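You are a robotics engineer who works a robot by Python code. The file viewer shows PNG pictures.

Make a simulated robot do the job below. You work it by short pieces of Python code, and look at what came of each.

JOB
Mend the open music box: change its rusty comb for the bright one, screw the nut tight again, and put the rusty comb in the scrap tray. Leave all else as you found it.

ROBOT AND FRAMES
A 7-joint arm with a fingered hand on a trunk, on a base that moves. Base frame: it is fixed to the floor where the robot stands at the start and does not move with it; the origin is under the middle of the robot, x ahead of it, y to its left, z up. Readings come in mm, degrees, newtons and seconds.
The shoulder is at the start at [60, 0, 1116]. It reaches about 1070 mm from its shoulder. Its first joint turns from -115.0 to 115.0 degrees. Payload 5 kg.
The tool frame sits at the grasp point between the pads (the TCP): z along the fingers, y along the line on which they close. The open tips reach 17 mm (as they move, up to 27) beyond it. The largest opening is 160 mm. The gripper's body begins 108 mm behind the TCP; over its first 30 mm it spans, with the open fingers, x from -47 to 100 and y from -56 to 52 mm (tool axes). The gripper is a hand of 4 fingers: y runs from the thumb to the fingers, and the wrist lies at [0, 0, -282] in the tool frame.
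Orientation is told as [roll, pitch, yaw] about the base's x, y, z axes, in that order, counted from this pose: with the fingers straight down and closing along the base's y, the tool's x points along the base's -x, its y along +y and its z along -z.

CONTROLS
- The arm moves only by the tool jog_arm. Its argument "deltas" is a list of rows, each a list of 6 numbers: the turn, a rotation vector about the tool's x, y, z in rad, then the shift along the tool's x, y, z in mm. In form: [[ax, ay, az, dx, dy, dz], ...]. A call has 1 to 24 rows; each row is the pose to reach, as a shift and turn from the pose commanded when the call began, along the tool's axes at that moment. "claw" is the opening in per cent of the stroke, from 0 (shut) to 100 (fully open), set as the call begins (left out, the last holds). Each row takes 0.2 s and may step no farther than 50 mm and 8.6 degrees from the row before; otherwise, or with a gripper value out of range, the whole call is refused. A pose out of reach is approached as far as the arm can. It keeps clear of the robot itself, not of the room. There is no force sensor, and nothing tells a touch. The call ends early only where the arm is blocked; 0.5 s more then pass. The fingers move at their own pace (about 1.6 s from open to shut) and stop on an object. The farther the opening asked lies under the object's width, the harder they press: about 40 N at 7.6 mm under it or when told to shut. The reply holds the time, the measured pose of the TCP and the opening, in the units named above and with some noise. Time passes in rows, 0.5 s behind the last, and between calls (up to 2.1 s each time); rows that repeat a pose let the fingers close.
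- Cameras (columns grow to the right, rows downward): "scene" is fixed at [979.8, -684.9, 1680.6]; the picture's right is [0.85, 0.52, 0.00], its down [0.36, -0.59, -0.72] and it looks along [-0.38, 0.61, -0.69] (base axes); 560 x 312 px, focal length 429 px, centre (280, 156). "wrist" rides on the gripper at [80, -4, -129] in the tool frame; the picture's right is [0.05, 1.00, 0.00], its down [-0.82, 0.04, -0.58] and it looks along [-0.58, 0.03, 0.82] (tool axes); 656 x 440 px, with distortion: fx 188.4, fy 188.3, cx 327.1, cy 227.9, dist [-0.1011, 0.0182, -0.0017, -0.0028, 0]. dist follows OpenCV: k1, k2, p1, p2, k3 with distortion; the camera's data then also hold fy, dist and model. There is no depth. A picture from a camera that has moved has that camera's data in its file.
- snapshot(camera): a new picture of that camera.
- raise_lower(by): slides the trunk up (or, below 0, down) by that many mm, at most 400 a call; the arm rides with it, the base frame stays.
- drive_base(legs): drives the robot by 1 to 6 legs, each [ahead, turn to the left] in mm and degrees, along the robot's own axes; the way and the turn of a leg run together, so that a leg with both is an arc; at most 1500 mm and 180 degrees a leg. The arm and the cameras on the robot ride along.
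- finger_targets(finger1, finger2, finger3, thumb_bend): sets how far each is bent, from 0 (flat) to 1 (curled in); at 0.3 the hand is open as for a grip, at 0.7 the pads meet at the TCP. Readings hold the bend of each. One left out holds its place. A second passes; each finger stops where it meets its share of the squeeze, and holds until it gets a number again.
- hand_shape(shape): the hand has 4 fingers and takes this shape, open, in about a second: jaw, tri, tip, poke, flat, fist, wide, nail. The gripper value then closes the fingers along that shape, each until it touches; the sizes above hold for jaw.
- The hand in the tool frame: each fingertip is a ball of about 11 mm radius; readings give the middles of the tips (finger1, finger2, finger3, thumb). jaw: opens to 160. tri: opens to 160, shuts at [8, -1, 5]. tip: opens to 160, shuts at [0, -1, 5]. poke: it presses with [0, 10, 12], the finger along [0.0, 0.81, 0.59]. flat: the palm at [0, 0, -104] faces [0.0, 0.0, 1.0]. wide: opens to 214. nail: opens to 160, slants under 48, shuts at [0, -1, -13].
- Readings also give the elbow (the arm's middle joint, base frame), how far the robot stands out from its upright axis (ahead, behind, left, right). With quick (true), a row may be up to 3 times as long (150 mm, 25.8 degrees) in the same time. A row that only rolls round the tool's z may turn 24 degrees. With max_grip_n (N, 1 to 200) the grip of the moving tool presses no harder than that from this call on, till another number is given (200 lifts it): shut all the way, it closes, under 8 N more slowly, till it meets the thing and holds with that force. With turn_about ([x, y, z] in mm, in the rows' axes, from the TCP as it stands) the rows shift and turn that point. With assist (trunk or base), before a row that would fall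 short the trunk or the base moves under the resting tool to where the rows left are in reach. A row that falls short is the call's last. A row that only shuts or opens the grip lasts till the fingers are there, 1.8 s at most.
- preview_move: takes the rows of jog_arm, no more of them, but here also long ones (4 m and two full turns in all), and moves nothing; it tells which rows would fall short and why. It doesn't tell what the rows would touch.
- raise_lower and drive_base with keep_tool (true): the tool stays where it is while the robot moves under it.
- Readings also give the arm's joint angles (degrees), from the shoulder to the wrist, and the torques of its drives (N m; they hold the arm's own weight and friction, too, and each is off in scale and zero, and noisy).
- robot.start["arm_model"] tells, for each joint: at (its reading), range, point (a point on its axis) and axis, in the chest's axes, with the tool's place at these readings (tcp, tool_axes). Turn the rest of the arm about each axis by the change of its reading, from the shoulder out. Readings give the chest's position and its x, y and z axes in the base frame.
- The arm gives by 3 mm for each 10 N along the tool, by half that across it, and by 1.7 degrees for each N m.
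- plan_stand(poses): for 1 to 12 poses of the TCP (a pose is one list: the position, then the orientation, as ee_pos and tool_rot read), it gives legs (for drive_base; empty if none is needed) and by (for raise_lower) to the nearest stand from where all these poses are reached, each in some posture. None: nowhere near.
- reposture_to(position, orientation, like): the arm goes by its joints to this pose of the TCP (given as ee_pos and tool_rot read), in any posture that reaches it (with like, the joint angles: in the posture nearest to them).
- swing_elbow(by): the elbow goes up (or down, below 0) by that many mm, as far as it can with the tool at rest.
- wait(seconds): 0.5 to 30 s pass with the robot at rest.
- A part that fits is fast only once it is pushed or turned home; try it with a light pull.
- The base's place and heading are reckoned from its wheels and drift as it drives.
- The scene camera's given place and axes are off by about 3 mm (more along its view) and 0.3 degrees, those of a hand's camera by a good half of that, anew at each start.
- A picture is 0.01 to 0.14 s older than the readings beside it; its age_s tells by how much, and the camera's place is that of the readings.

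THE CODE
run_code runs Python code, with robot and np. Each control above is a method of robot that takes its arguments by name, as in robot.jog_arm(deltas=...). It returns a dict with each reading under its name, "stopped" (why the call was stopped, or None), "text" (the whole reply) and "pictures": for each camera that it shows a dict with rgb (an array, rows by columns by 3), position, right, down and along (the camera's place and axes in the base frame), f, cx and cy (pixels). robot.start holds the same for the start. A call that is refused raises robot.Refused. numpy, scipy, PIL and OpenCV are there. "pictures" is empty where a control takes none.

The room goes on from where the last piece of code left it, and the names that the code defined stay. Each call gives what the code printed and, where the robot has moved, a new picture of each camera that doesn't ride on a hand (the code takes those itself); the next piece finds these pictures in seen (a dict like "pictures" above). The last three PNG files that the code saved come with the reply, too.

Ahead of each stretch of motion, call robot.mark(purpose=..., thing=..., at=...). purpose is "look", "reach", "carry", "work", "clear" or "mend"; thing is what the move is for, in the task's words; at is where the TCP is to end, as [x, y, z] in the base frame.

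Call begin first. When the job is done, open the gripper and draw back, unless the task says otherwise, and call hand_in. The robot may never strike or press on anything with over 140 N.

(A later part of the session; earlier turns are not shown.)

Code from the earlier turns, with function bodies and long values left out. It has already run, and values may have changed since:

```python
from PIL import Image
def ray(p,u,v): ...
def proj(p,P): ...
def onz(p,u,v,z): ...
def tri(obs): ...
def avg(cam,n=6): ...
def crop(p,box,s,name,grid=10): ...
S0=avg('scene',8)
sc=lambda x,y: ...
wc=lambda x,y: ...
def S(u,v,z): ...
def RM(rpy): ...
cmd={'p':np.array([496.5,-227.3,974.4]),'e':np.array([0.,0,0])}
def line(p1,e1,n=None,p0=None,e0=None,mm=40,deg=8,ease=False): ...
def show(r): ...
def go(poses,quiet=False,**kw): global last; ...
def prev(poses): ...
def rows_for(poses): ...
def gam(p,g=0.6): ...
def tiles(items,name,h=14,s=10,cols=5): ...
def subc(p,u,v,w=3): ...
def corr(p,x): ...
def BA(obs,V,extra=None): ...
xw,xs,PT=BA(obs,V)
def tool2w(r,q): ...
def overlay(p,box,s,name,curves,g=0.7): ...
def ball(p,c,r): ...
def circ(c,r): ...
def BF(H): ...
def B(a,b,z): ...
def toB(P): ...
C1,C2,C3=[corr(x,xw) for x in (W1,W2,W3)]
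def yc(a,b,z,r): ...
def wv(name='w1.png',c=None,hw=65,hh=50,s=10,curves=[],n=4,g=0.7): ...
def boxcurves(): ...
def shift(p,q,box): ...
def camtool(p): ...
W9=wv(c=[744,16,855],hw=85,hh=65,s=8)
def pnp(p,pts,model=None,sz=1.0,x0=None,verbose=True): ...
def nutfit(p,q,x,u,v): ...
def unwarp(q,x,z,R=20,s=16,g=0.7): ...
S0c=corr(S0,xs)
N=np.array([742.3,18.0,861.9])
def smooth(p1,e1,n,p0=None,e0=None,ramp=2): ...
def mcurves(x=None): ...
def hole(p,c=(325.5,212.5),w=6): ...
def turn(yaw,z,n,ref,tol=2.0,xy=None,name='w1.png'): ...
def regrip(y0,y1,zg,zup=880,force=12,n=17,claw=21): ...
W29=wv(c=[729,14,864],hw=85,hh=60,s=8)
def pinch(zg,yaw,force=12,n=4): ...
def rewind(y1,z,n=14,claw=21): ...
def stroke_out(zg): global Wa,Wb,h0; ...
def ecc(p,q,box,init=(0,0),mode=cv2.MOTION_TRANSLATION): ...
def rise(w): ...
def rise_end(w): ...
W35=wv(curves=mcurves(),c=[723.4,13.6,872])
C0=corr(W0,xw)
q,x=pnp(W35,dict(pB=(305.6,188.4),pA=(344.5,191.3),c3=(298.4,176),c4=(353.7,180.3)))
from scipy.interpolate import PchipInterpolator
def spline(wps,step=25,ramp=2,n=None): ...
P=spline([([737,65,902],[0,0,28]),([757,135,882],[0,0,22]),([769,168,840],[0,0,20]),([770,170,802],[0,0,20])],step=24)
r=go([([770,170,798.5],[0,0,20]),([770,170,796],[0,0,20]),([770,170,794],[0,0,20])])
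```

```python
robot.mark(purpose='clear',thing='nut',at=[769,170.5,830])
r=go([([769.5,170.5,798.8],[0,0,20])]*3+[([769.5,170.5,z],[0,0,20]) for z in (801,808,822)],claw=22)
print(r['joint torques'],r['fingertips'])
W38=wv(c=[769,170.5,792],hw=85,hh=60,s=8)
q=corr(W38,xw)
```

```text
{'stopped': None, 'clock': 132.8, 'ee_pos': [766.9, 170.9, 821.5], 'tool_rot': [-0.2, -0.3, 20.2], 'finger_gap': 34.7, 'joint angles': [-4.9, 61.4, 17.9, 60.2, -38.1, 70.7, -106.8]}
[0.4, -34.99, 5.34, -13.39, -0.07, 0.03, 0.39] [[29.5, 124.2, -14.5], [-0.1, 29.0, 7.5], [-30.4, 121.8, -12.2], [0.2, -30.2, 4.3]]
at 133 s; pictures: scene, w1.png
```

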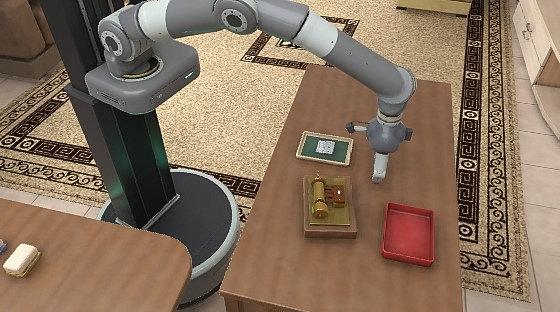

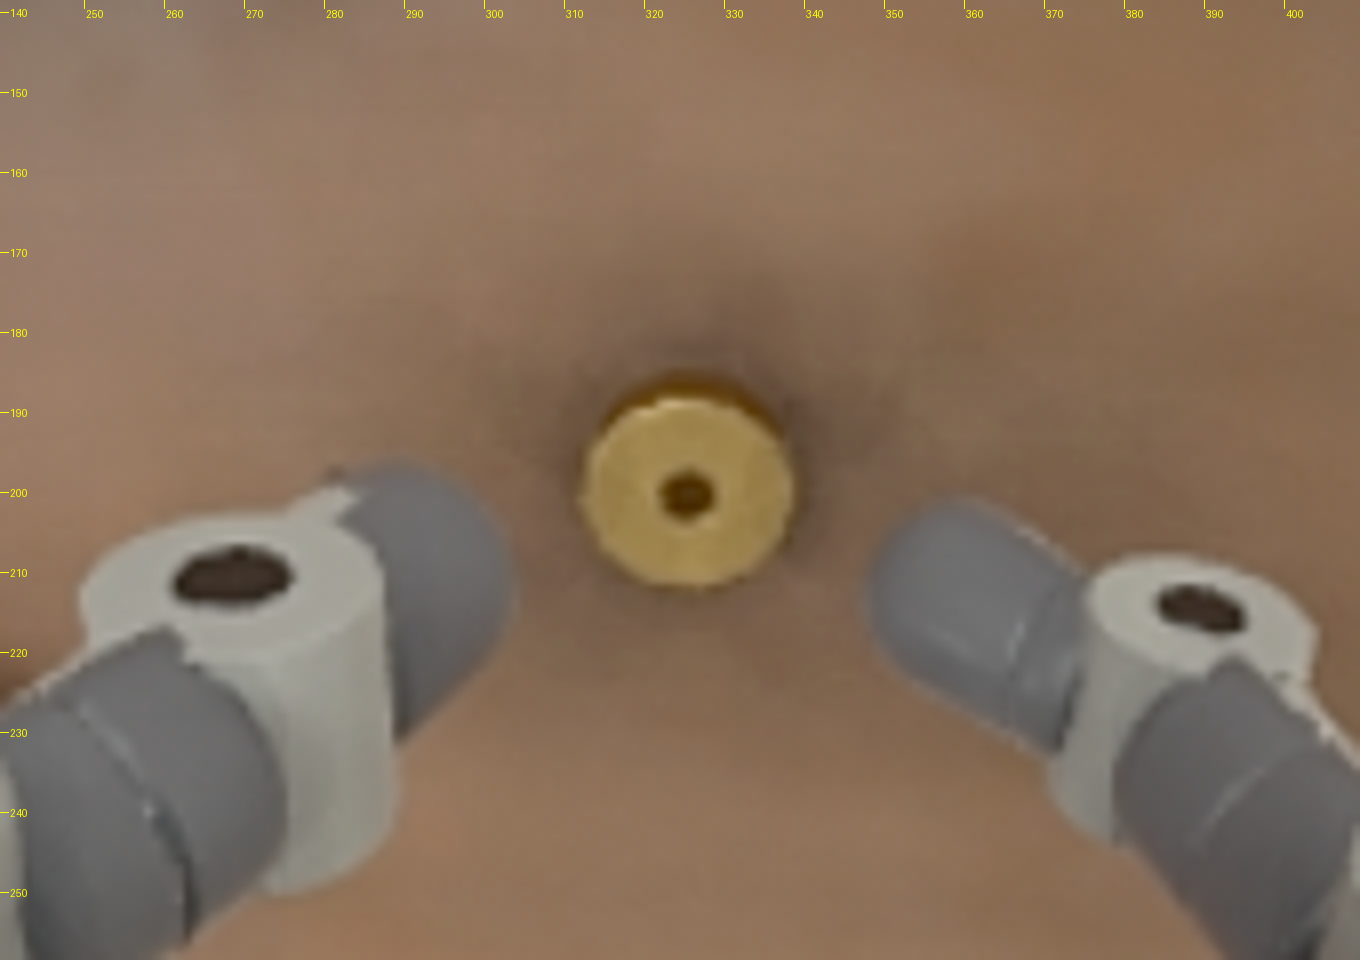

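```python
NT=onz(corr(W38,xw),325.5,200.3,793); print('nut on table',NT)
C9=corr(W9,xw); C29=corr(W29,xw)
crop(gam(W9),(405,75,555,245),7,'w0.png'); crop(gam(S0),(375,195,442,275),14,'s0.png')
q,x=pnp(W29,dict(c1=(293.4,189.3),c2=(352.2,189.5),pA=(302.7,201.3),pB=(343.4,201.2),pl1=(248.2,170),pl2=(398.2,170.2)),x0=[723,14,0,30])
for z in (848.4,843,842,841,840,821): print(z,proj(q,x[:3]+BF(x[3])@np.array([12.9,0,z])),proj(q,x[:3]+BF(x[3])@np.array([12.9,27.7,z])))
crop(gam(W29),(285,172,360,200),18,'w1.png',5)
```

```text
nut on table [768.91 170.42 793.  ]
pnp [723.65  14.29   0.66  29.93] [ 0.1  0.   0.1 -0.   0.2 -0.1 -0.2  0.1 -0.1 -0.  -0.2 -0.1]
848.4 [[322.91 189.33]] [[293.48 189.33]]
843 [[323.02 187.05]] [[294.32 187.06]]
842 [[323.04 186.64]] [[294.47 186.65]]
841 [[323.06 186.24]] [[294.62 186.25]]
840 [[323.08 185.84]] [[294.77 185.85]]
821 [[323.42 178.87]] [[297.36 178.88]]
at 133 s; pictures: w0.png, s0.png, w1.png
```

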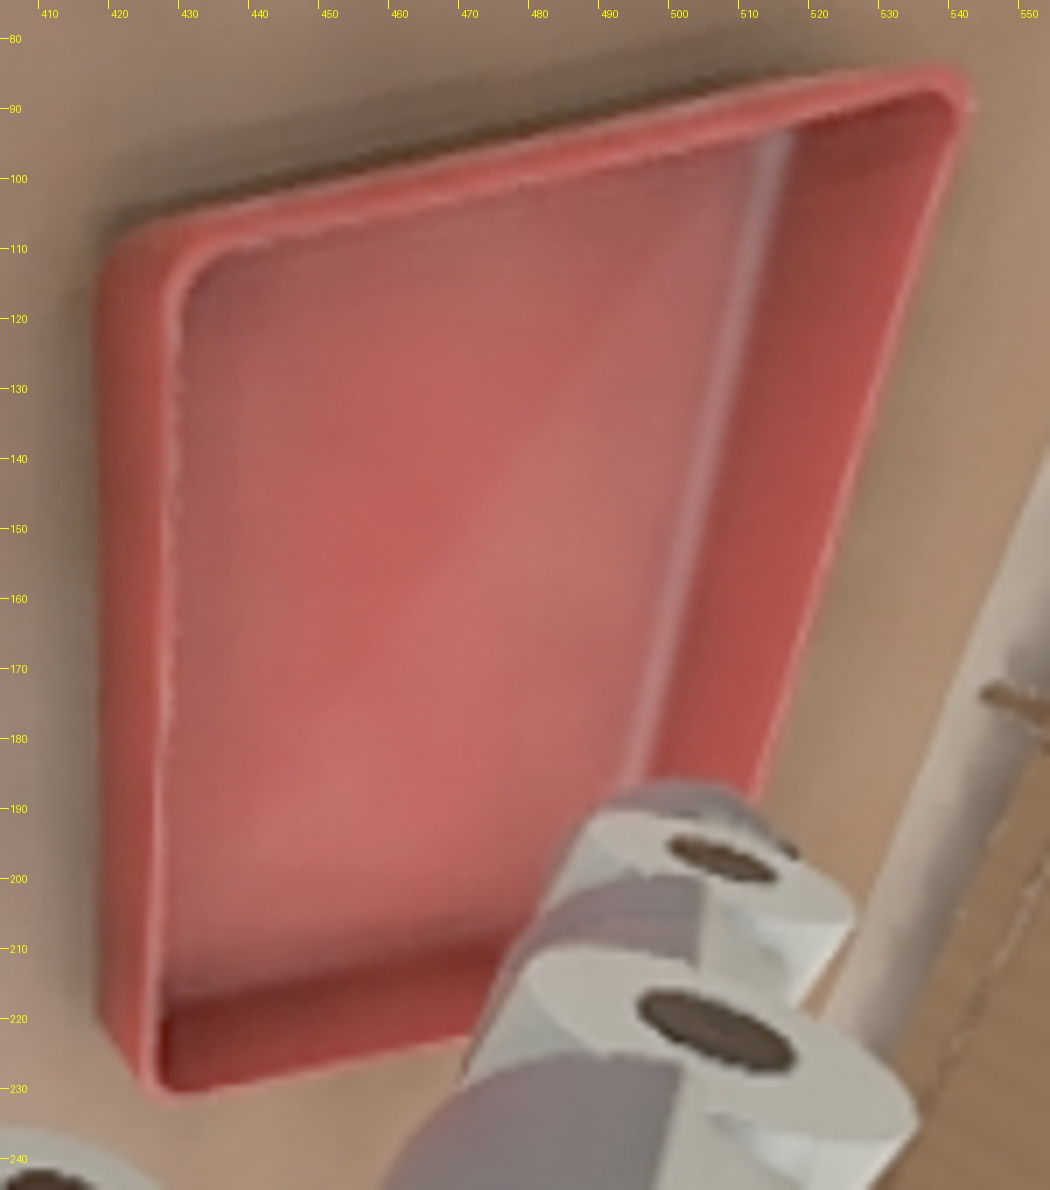

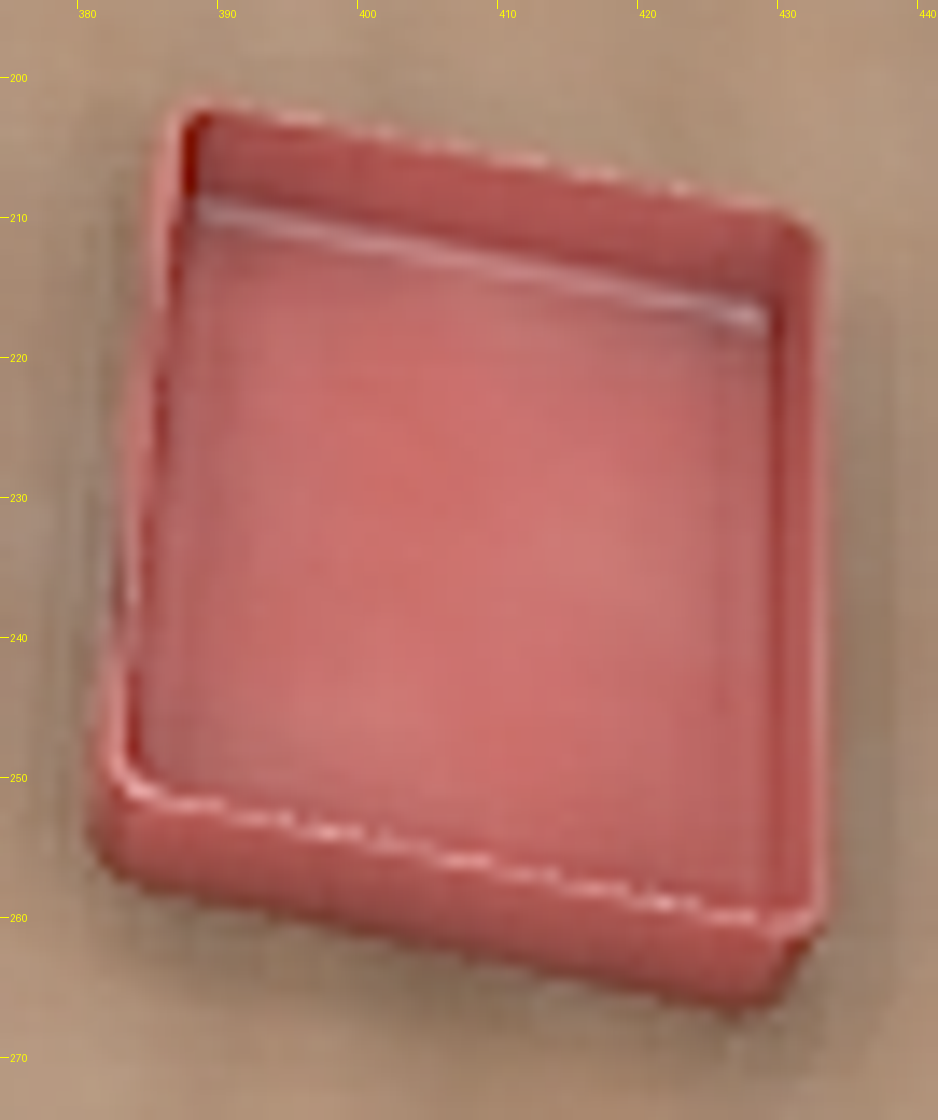

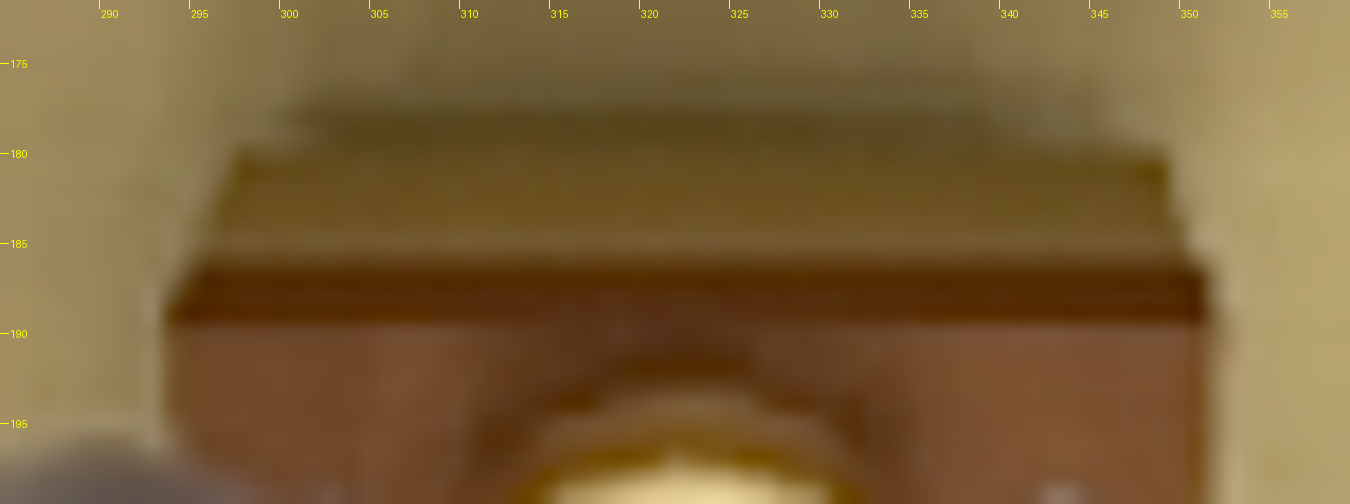

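```python
A_=tri([(S0c,387.3,201.3),(C9,429.3,109.5)]);B_=tri([(S0c,433.3,209.8),(C9,544.5,84.3)]);D_=tri([(S0c,382.2,251),(C9,426,231.3)]);print(A_,B_,D_)
zr=np.mean([A_[0][2],B_[0][2],D_[0][2]])
TR=np.array([onz(S0c,u,v,zr) for u,v in [(387.3,201.3),(433.3,209.8),(433.3,261),(382.2,251)]]); print(TR,np.linalg.norm(TR-np.roll(TR,1,0),axis=1))
TC=TR.mean(0); dv=TR[0]-TR[3]+TR[1]-TR[2]; TH=np.degrees(np.arctan2(-dv[0],dv[1])); print(TC,TH)
# knuckles of the hand in the tool frame, from the wrist picture (near faces)
def intool(p,u,v,xplane):
    q=corr(p,xw); o,d=ray(q,u,v); R=RM(p['r']['tool_rot']); o=np.array([80,-4,-129.])+R.T@(q['position']-p['position']); d=R.T@d
    return o+d*(xplane-o[0])/d[0]
for nm,u,v,xp in [('th k1',279,211,13),('th k1 edge',261,213,13),('th k2',221.5,237.5,15),('th k2 edge',197,246,15),('f2 k1',377.5,213.5,11),('f2 k1 edge',392,217,11),('f2 k2',418,247.5,12),('f2 k2 edge',433,254,12),('f1 k1',464,185,41),('f1 k2',483,213,42)]:
    print(nm,intool(W35,u,v,xp))
```

```text
(array([834.8,  87. , 808.6]), [0.6, 0.6]) (array([946.3, 121. , 809.7]), [0.2, 0.2]) (array([882.4, -63.1, 807. ]), [1.4, 1.4])
[[834.35  86.59 808.43]
 [946.37 122.41 808.43]
 [993.37 -27.81 808.43]
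 [881.5  -65.   808.43]] [158.75 117.61 157.4  117.89]
[913.9   29.05 808.43] 17.326105881516245
th k1 [ 13.   -31.45 -18.86]
th k1 edge [ 13.   -42.74 -22.46]
th k2 [ 15.   -55.37 -52.38]
th k2 edge [ 15.   -64.82 -60.17]
f2 k1 [ 11.    38.05 -12.44]
f2 k1 edge [ 11.    47.86 -16.32]
f2 k2 [ 12.    53.49 -50.23]
f2 k2 edge [ 12.    60.38 -55.42]
f1 k1 [ 41.    86.66 -22.35]
f1 k2 [ 42.    71.54 -60.04]
at 133 s; pictures: none, as the robot has not moved
```

```python
def seg(a,b,ra,rb,n=4): return [(np.array(a)+(np.array(b)-np.array(a))*t,ra+(rb-ra)*t) for t in np.linspace(0,1,n)]
hand=[]
for o in (0,6):
    hand+=seg((0,-37-o,4),(0,-44-o,-19),12,15)+seg((0,-44-o,-19),(0,-62-o/2,-52),15,18)+seg((0,35+o,6.5),(0,50+o,-14),10.5,13)+seg((0,50+o,-14),(0,60+o/2,-50),13,14)
for sx in (-30,30): hand+=seg((sx,94,4.5),(sx,87,-22),11,13)+seg((sx,94,4.5),(sx,124,-15),11,11)
HP=np.array([h[0] for h in hand]); HR=np.array([h[1] for h in hand])
CP=np.array([[-16,y,13.6] for y in(-28,28)]+[[10,y,13.6] for y in(-28,28)]+[[34,y,10] for y in(-28,28)])
def clear(p,e):
    R=RM(e); Q=(np.vstack([HP,CP])@R.T+p); rr=np.r_[HR,np.zeros(6)]
    L=(Q-[TC[0],TC[1],0])@BF(TH); dx=np.abs(L[:,0])-58.8; dy=np.abs(L[:,1])-79
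    d2=np.where((dx>0)&(dy>0),np.hypot(dx,dy),np.abs(np.maximum(dx,dy)))
    dw=np.hypot(np.clip(d2-2.5,0,None),np.clip(L[:,2]-808.6,0,None))-rr
    return dw.min(),(L[:,2]-784.5-rr).min(),L[-6:,2]-784.5,np.linalg.norm(p+R@[0,0,-282]-[60,0,1116]),np.maximum(dx,dy)[-6:].max()
from scipy.optimize import differential_evolution
def cost(x):
    dw,df,ch,re,ins=clear(x[:3],x[3:]); return ch.mean()+0.3*ch.max()+10*(max(0,7-dw)+max(0,2.5-df)+max(0,re-768)+max(0,ins+12))+0.03*abs(x[5]-30)
s=differential_evolution(cost,[(860,950),(-20,80),(795,840),(-25,25),(-30,10),(-60,60)],seed=1,maxiter=250,tol=1e-4)
print(s.x,clear(s.x[:3],s.x[3:]))
r=prev(line(s.x[:3],s.x[3:],n=4))
```

```text
[897.95  32.09 807.1    2.97 -15.48  11.19] (np.float64(7.0003101402065475), np.float64(2.499999999316401), array([12.38, 15.18,  5.44,  8.24,  2.5 ,  5.3 ]), np.float64(767.9953100126716), np.float64(-12.001704973391242))
every row is in reach
fingertips at the last pose, as now bent (base frame): [[839.0, 146.0, 818.0], [893.0, 61.0, 801.0], [897.0, 156.0, 832.0], [904.0, 3.0, 801.0]]
at 133 s; pictures: scene
```

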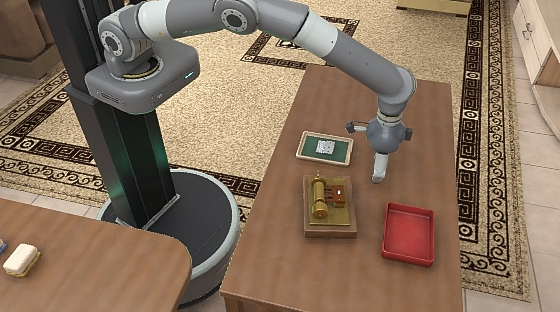

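```python
N[:2]=[723.7,14.2]; H=30.1
G=B(-3,0,854)
robot.mark(purpose='reach',thing='rusty comb',at=list(G))
P=spline([([766,158,862],[0,0,21]),([748,100,896],[0,0,25]),([726,30,896],[0,0,29]),([G[0],G[1],878],[0,0,30.1])],step=28)
r=go(P,claw=42); print(r['fingertips'])
W39=wv(c=B(0,0,848),curves=mcurves(),hw=85,hh=60,s=8)
```

```text
{'stopped': None, 'clock': 135.2, 'ee_pos': [722.3, 11.6, 877.2], 'tool_rot': [0.2, -0.1, 29.9], 'finger_gap': 66.3, 'joint angles': [12.3, 47.4, 20.8, 79.3, -36.0, 65.5, -125.5]}
[[30.1, 124.9, -14.3], [-0.1, 44.1, 6.6], [-30.2, 119.1, -10.5], [-0.6, -46.3, 3.8]]
at 135 s; pictures: scene, w1.png
```

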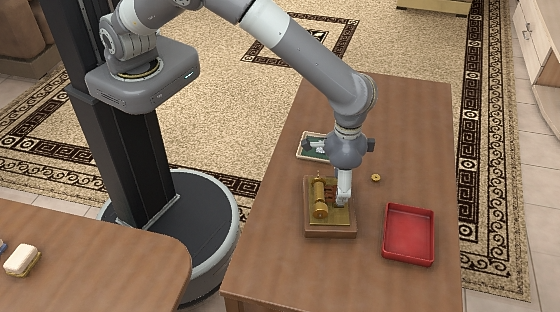

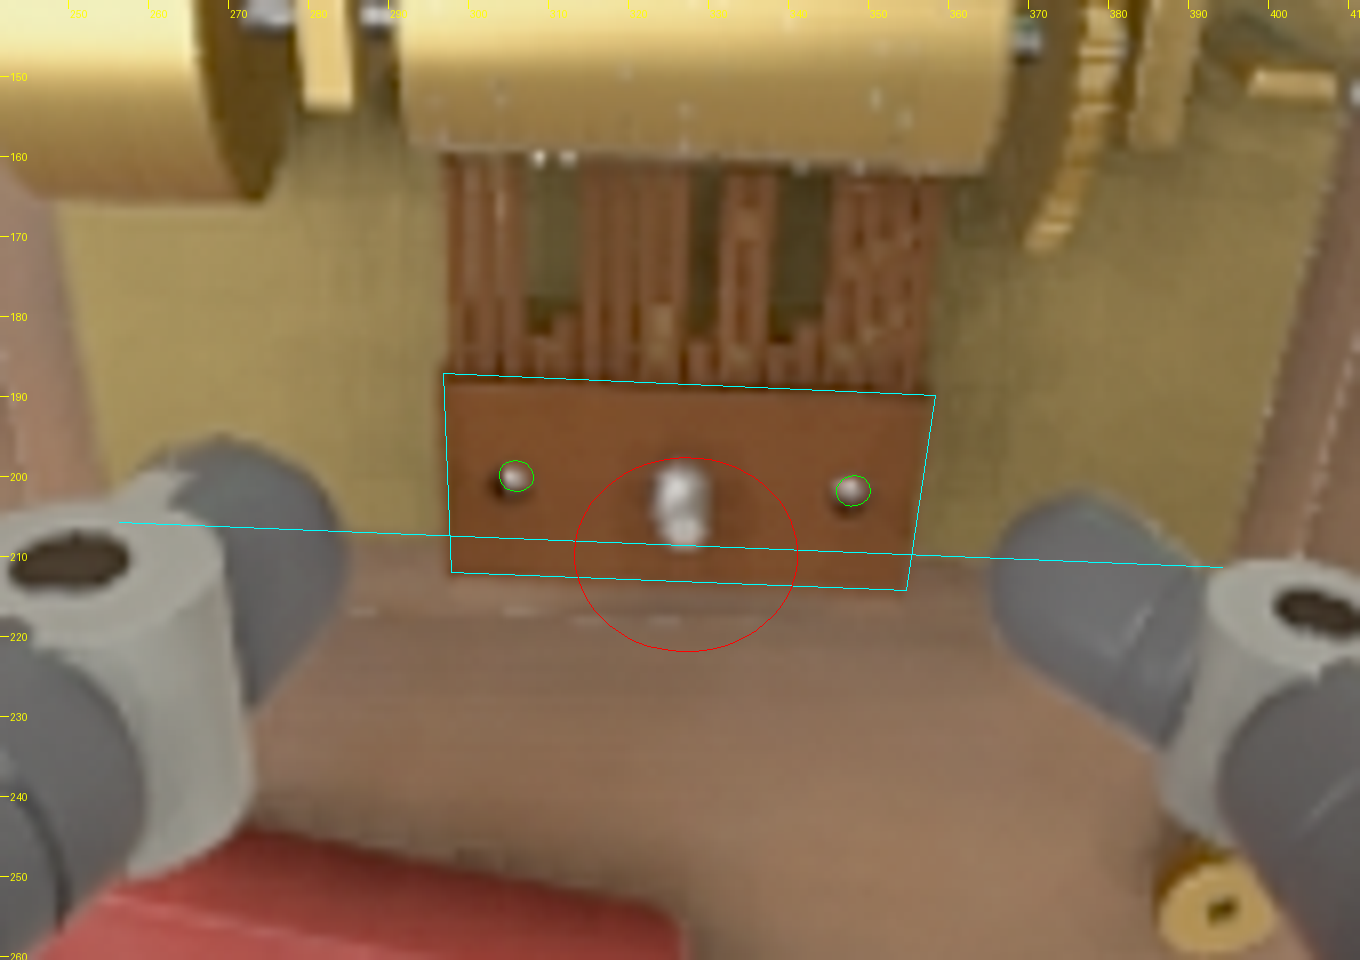

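```python
pp=np.array([G[0]-0.4,G[1]+0.6,853.3])
r=go(smooth(pp,[0,0,30.1],4,ramp=1))
W40=wv('w0.png',c=B(0,0,848),curves=mcurves(),hw=85,hh=60,s=8)
r=go([(pp,[0,0,30.1])]*5,claw=0,max_grip_n=14); print(r['bend'],r['fingertips'],r['joint torques'])
W41=wv(c=B(0,0,848),curves=mcurves(),hw=85,hh=60,s=8)
```

```text
{'stopped': None, 'clock': 136.3, 'ee_pos': [721.3, 14.4, 853.3], 'tool_rot': [0.2, -0.1, 29.9], 'finger_gap': 66.3, 'joint angles': [11.9, 49.2, 20.4, 79.9, -35.9, 62.7, -123.7]}
{'stopped': None, 'clock': 138.6, 'ee_pos': [721.3, 14.1, 853.3], 'tool_rot': [0.2, -0.1, 29.9], 'finger_gap': 50.1, 'joint angles': [11.9, 49.2, 20.4, 79.9, -35.9, 62.7, -123.7]}
[0.25, 0.58, 0.16, 0.57] [[29.9, 98.1, 3.4], [-0.5, 34.3, 6.8], [-29.7, 106.2, -0.1], [0.0, -39.3, 4.3]] [0.78, -32.56, 6.37, -12.8, 0.08, -0.02, 0.44]
at 139 s; pictures: scene, w0.png, w1.png
```

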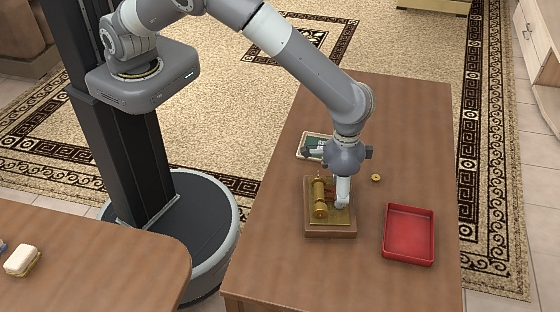

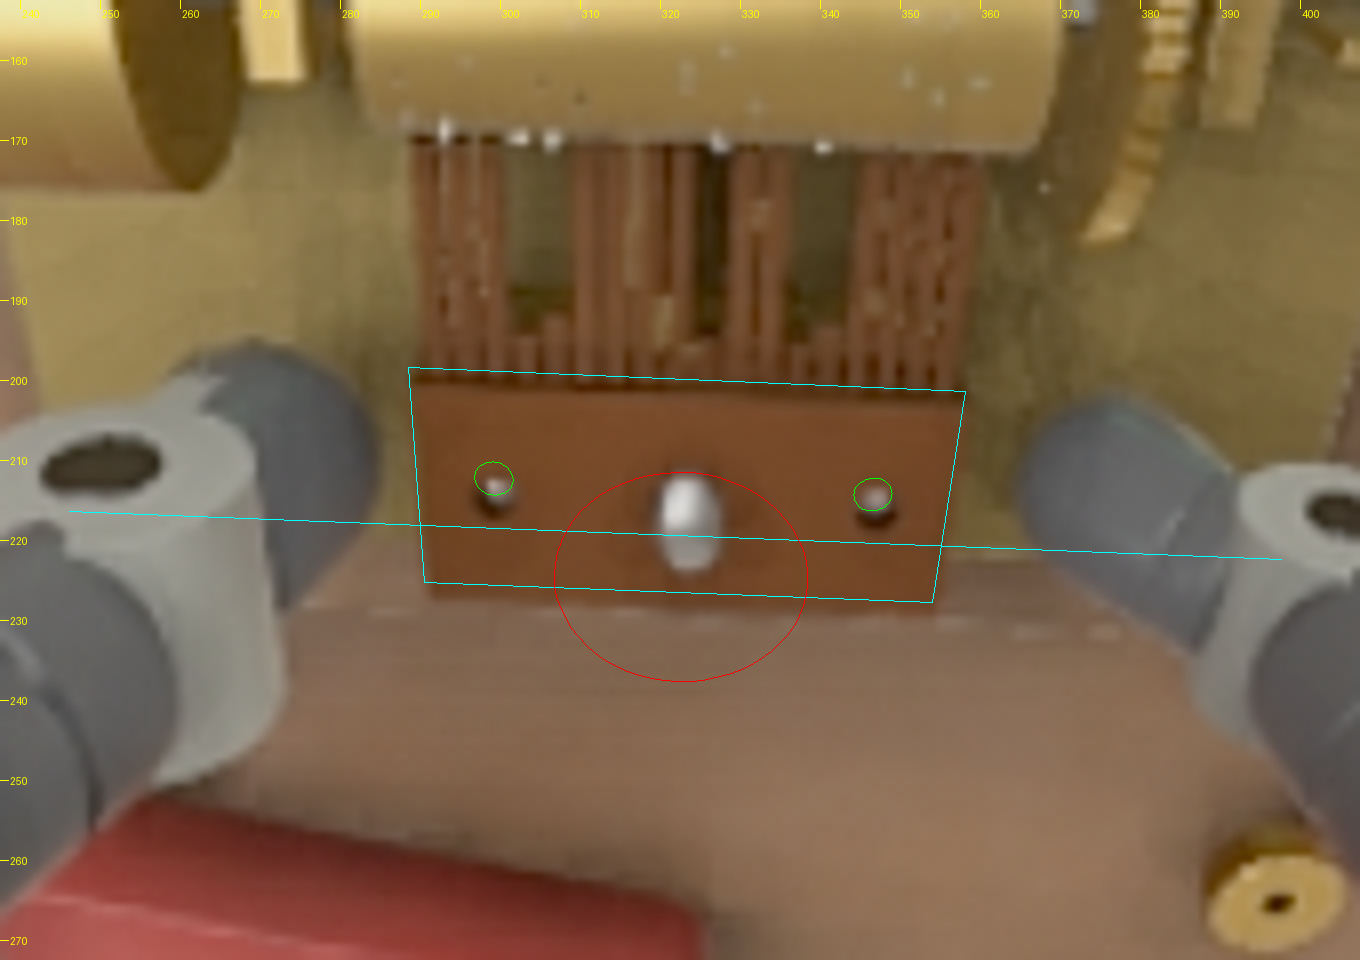

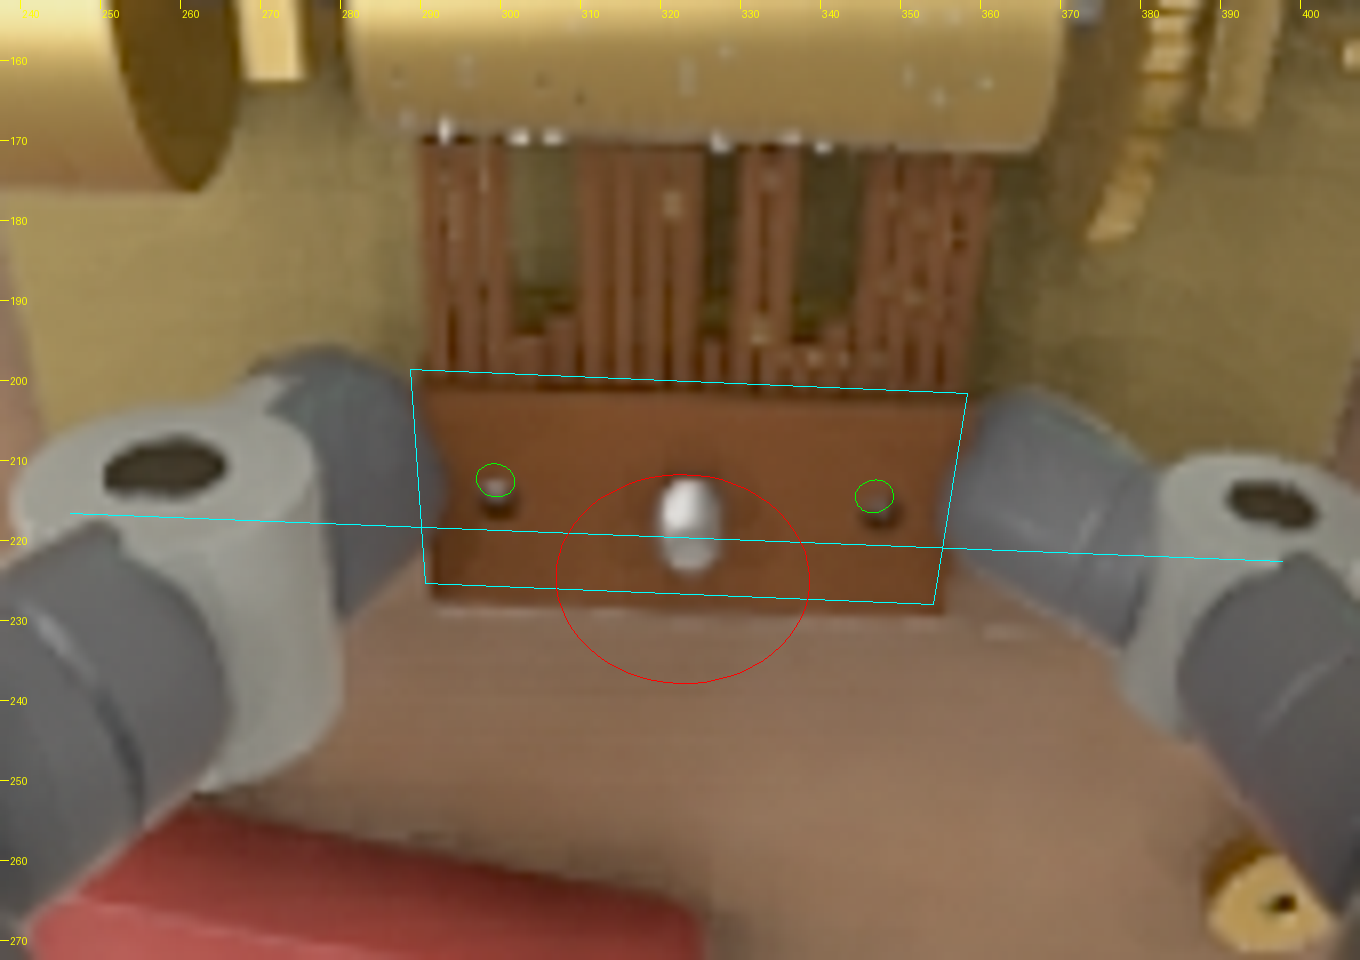

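```python
robot.mark(purpose='carry',thing='rusty comb',at=[898,32,808])
r=go([([pp[0],pp[1],z],[0,0,30.1]) for z in (855,857.5,860,863,866)]); print(r['fingertips'],r['joint torques'])
W42=wv(c=B(0,0,858),curves=mcurves(),hw=85,hh=60,s=8)
```

```text
{'stopped': None, 'clock': 140.0, 'ee_pos': [719.4, 14.7, 865.5], 'tool_rot': [0.2, -0.1, 29.9], 'finger_gap': 50.0, 'joint angles': [12.1, 48.1, 20.6, 80.3, -35.8, 63.6, -124.2]}
[[30.2, 94.9, 5.0], [-0.5, 34.3, 6.8], [-29.7, 106.2, -0.1], [0.0, -39.3, 4.3]] [1.49, -31.84, 5.52, -12.12, -0.02, 0.84, 0.41]
at 140 s; pictures: scene, w1.png
```

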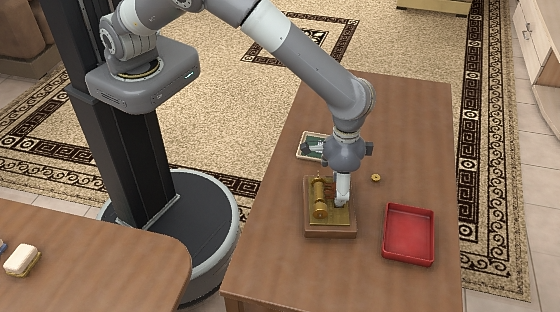

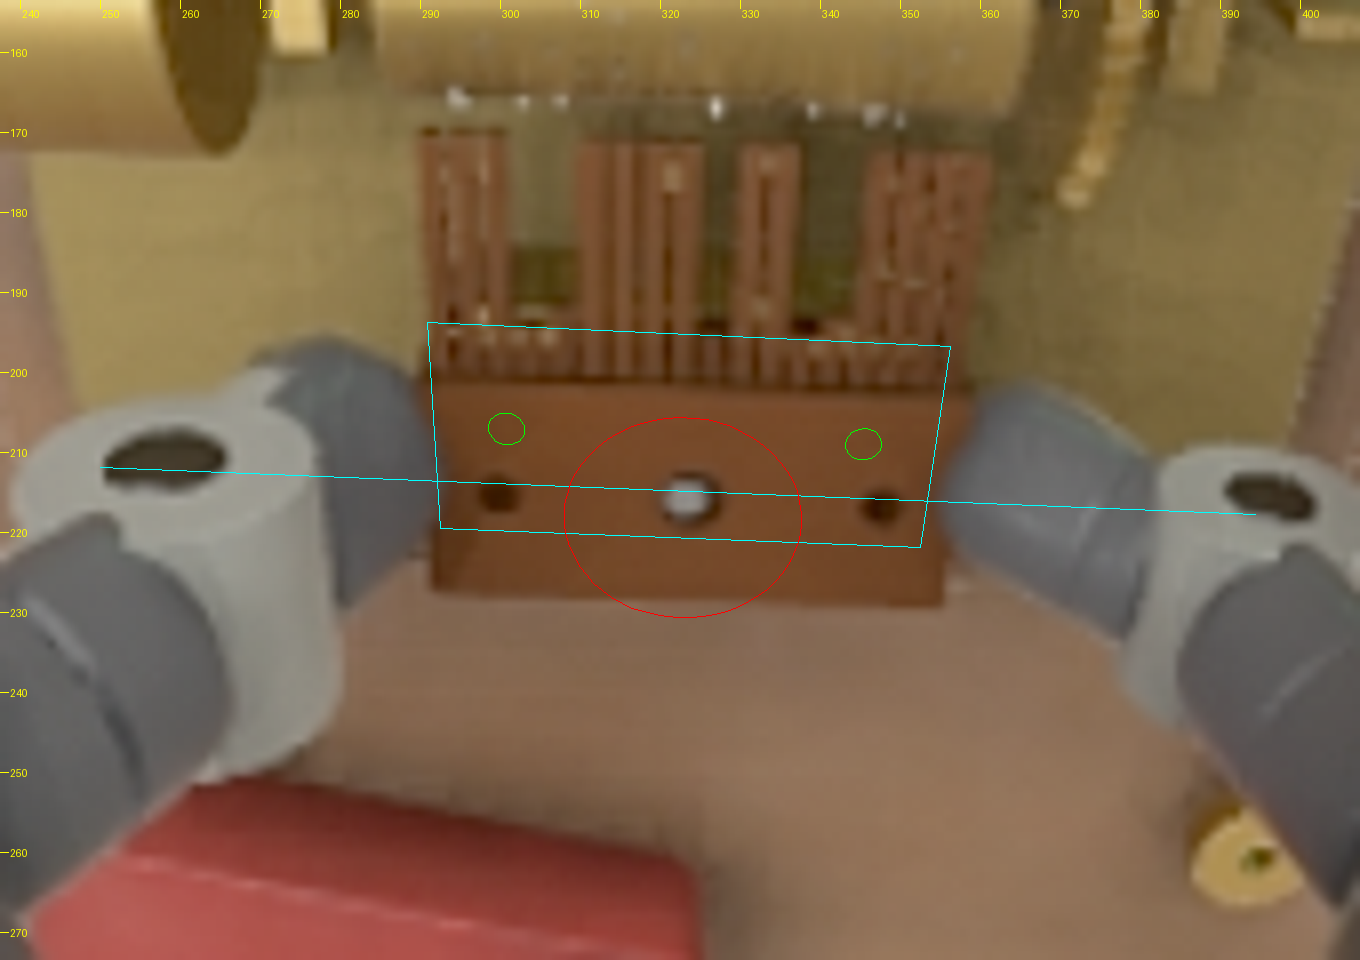

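```python
P=[([pp[0],pp[1],z],[0,0,30.1]) for z in (870,875,882)]
r=go(P); W43=wv('w0.png',c=B(0,0,870),curves=mcurves(),hw=85,hh=60,s=8)
P=spline([([770,19,888],[1,-4,25]),([850,28,872],[2.5,-12,15]),([895,32,840],[3,-15.5,11]),([898,32,820],[3,-15.5,11])],step=24)
r=go(P); print(r['fingertips'],r['joint torques'])
W44=avg('wrist',4); W44['r']=r
q=corr(W44,xw)
overlay(q,(170,110,520,340),4,'w1.png',[(np.vstack([TR,TR[:1]]),'cyan')])
```

```text
{'stopped': None, 'clock': 141.0, 'ee_pos': [719.7, 14.4, 880.2], 'tool_rot': [0.2, -0.1, 29.9], 'finger_gap': 50.0, 'joint angles': [12.2, 46.8, 20.8, 80.0, -35.9, 65.5, -125.1]}
{'stopped': None, 'clock': 143.6, 'ee_pos': [896.7, 32.9, 820.1], 'tool_rot': [3.0, -15.1, 11.0], 'finger_gap': 49.8, 'joint angles': [6.6, 71.0, 19.2, 42.3, -31.5, 62.6, -113.6]}
[[30.2, 94.9, 5.0], [-0.5, 34.3, 6.8], [-29.7, 106.2, -0.1], [0.0, -39.3, 4.3]] [0.76, -38.47, 5.73, -14.62, 0.18, -0.44, 0.42]
at 144 s; pictures: scene, w0.png, w1.png
```

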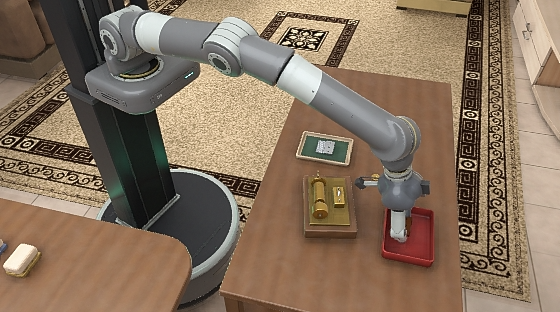

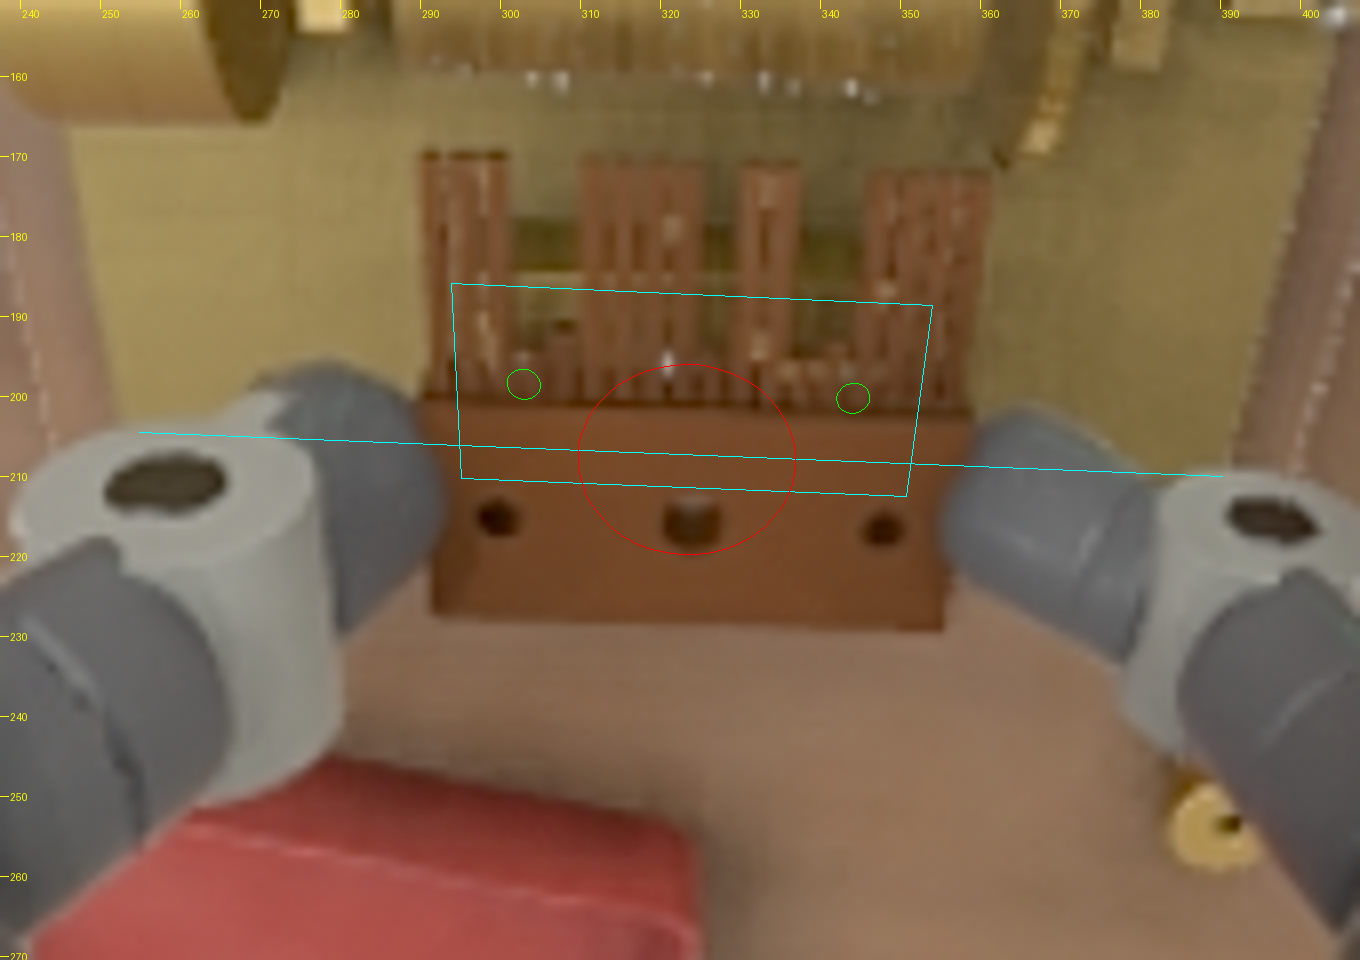

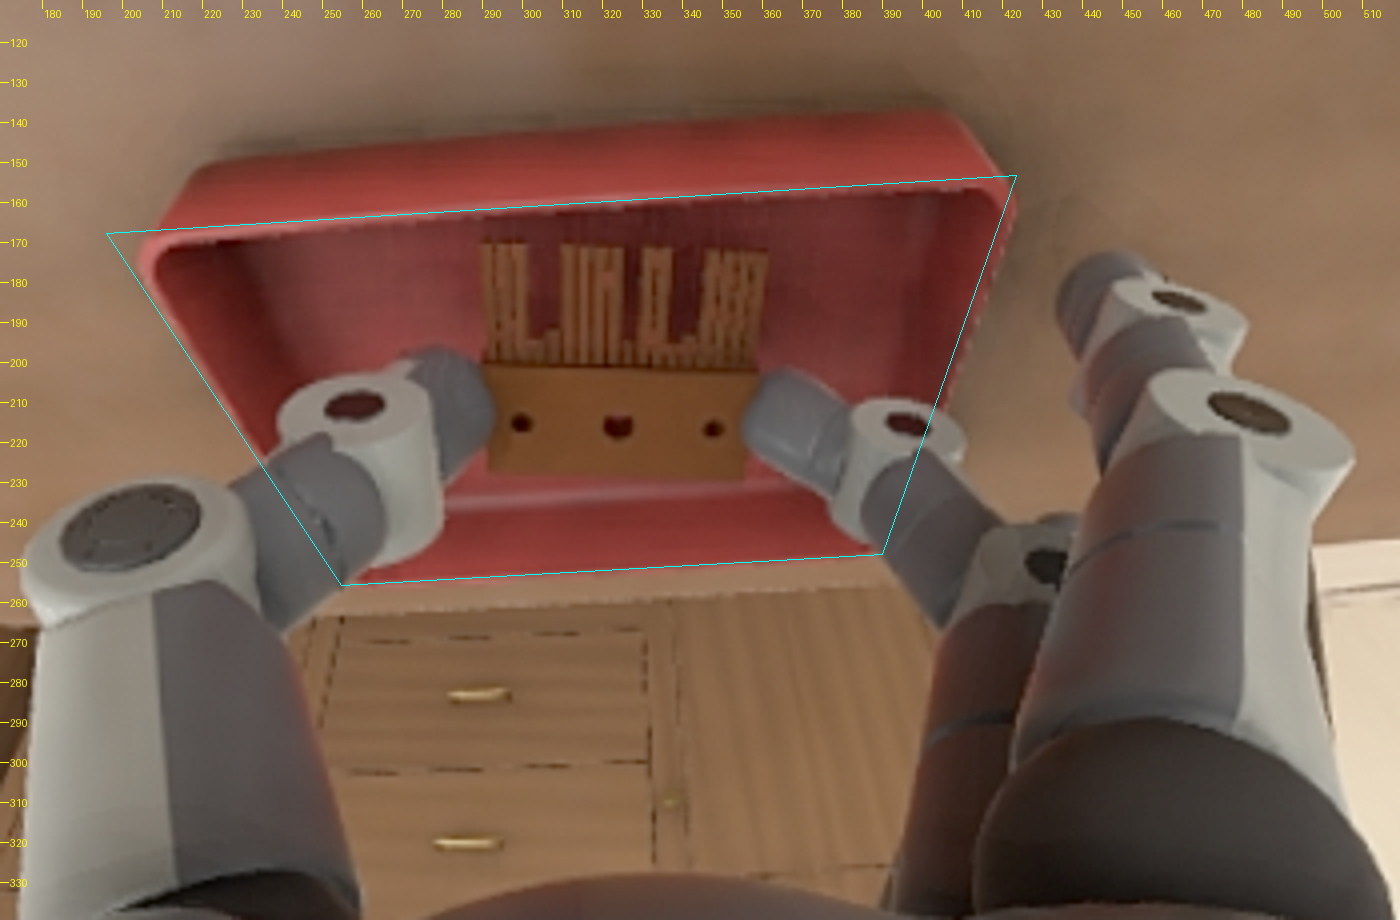

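```python
E=[3,-15.5,11]
r=go([([899.5,32.5,813],E),([900,32.5,808.5],E),([900,32.5,807],E)]); print(r['joint torques'])
robot.mark(purpose='clear',thing='rusty comb',at=[885,36,855])
r=go([([900,32.5,807],E)]*4+[([899.5,32.5,813],E),([897,33,828],E),([888,36,850],[2.5,-14,12])],claw=42); print(r['fingertips'])
W45=avg('wrist',4); W45['r']=r
overlay(corr(W45,xw),(170,90,520,320),4,'w1.png',[(np.vstack([TR,TR[:1]]),'cyan')])
```

```text
{'stopped': None, 'clock': 144.6, 'ee_pos': [898.8, 32.7, 805.2], 'tool_rot': [3.1, -15.1, 10.9], 'finger_gap': 49.8, 'joint angles': [6.4, 72.6, 19.1, 41.2, -31.4, 62.0, -113.5]}
[0.56, -38.53, 5.49, -14.79, 0.13, -0.43, 0.43]
{'stopped': None, 'clock': 147.3, 'ee_pos': [888.0, 35.0, 850.0], 'tool_rot': [2.5, -13.9, 12.0], 'finger_gap': 65.8, 'joint angles': [6.4, 67.6, 18.8, 44.7, -32.0, 65.2, -114.5]}
[[30.5, 125.2, -14.8], [-0.3, 42.4, 7.4], [-29.8, 125.2, -14.6], [0.6, -45.8, 4.2]]
at 147 s; pictures: scene, w1.png
```

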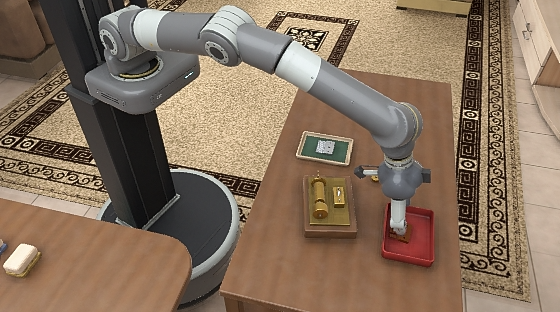

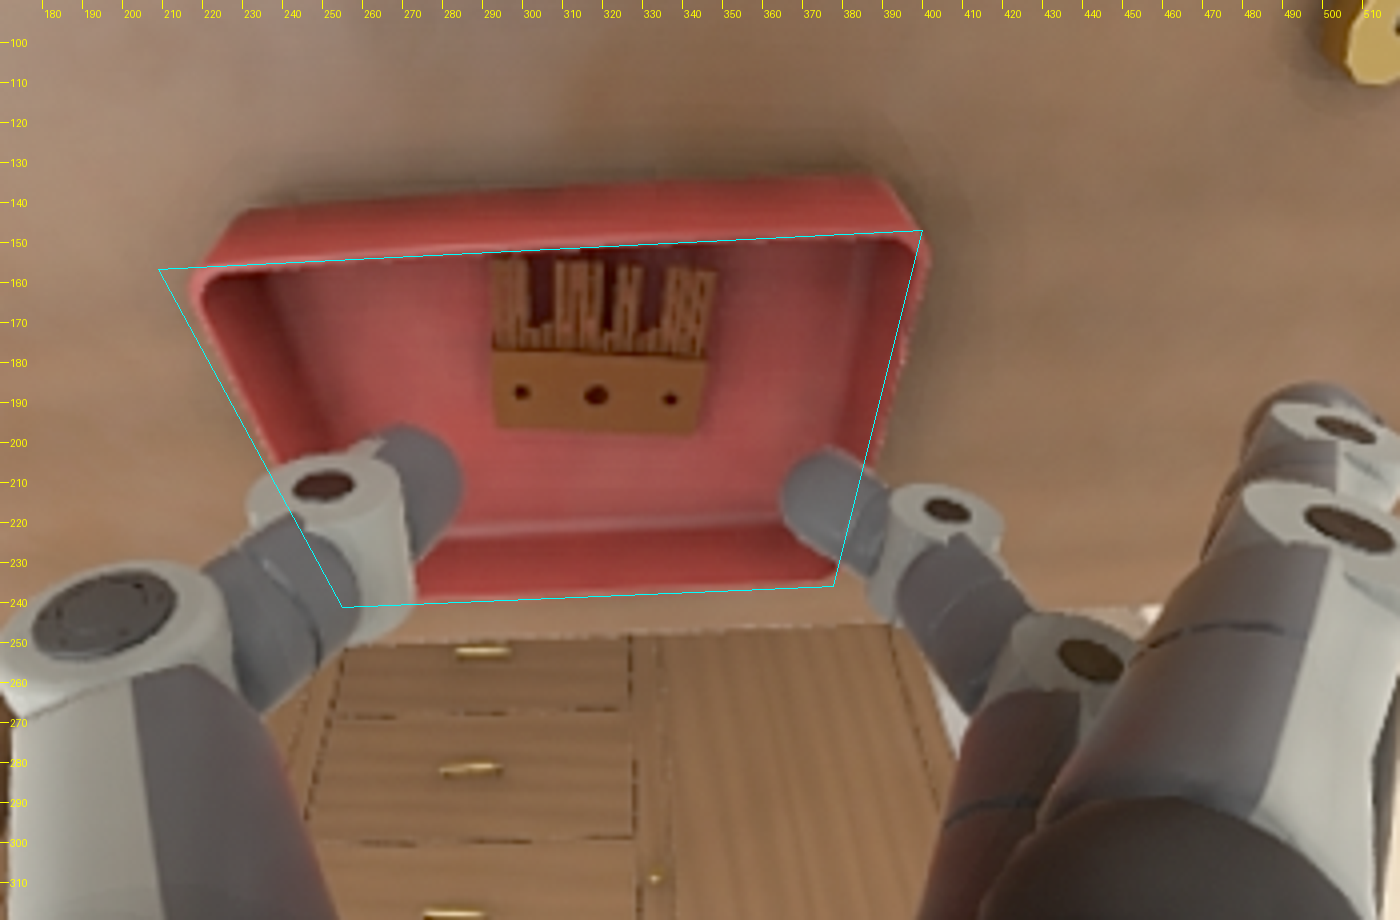

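```python
robot.mark(purpose='reach',thing='bright comb',at=[596,210.5,801])
P=spline([([840,70,880],[2,-9,14]),([730,150,886],[0,-2,17]),([625,202,865],[0,0,18]),([596,210.5,832],[0,0,18])],step=34)
r=go(P,claw=40); print(r['fingertips'])
W46=wv(c=[598,211,791],hw=110,hh=80,s=6)
```

```text
{'stopped': None, 'clock': 150.2, 'ee_pos': [593.1, 211.1, 831.9], 'tool_rot': [0.0, 0.3, 17.8], 'finger_gap': 64.4, 'joint angles': [-8.1, 40.9, 18.3, 99.7, -31.1, 48.8, -84.7]}
[[30.5, 125.2, -14.8], [-0.3, 42.4, 7.4], [-29.8, 125.2, -14.6], [0.0, -45.1, 3.8]]
at 150 s; pictures: scene, w1.png
```

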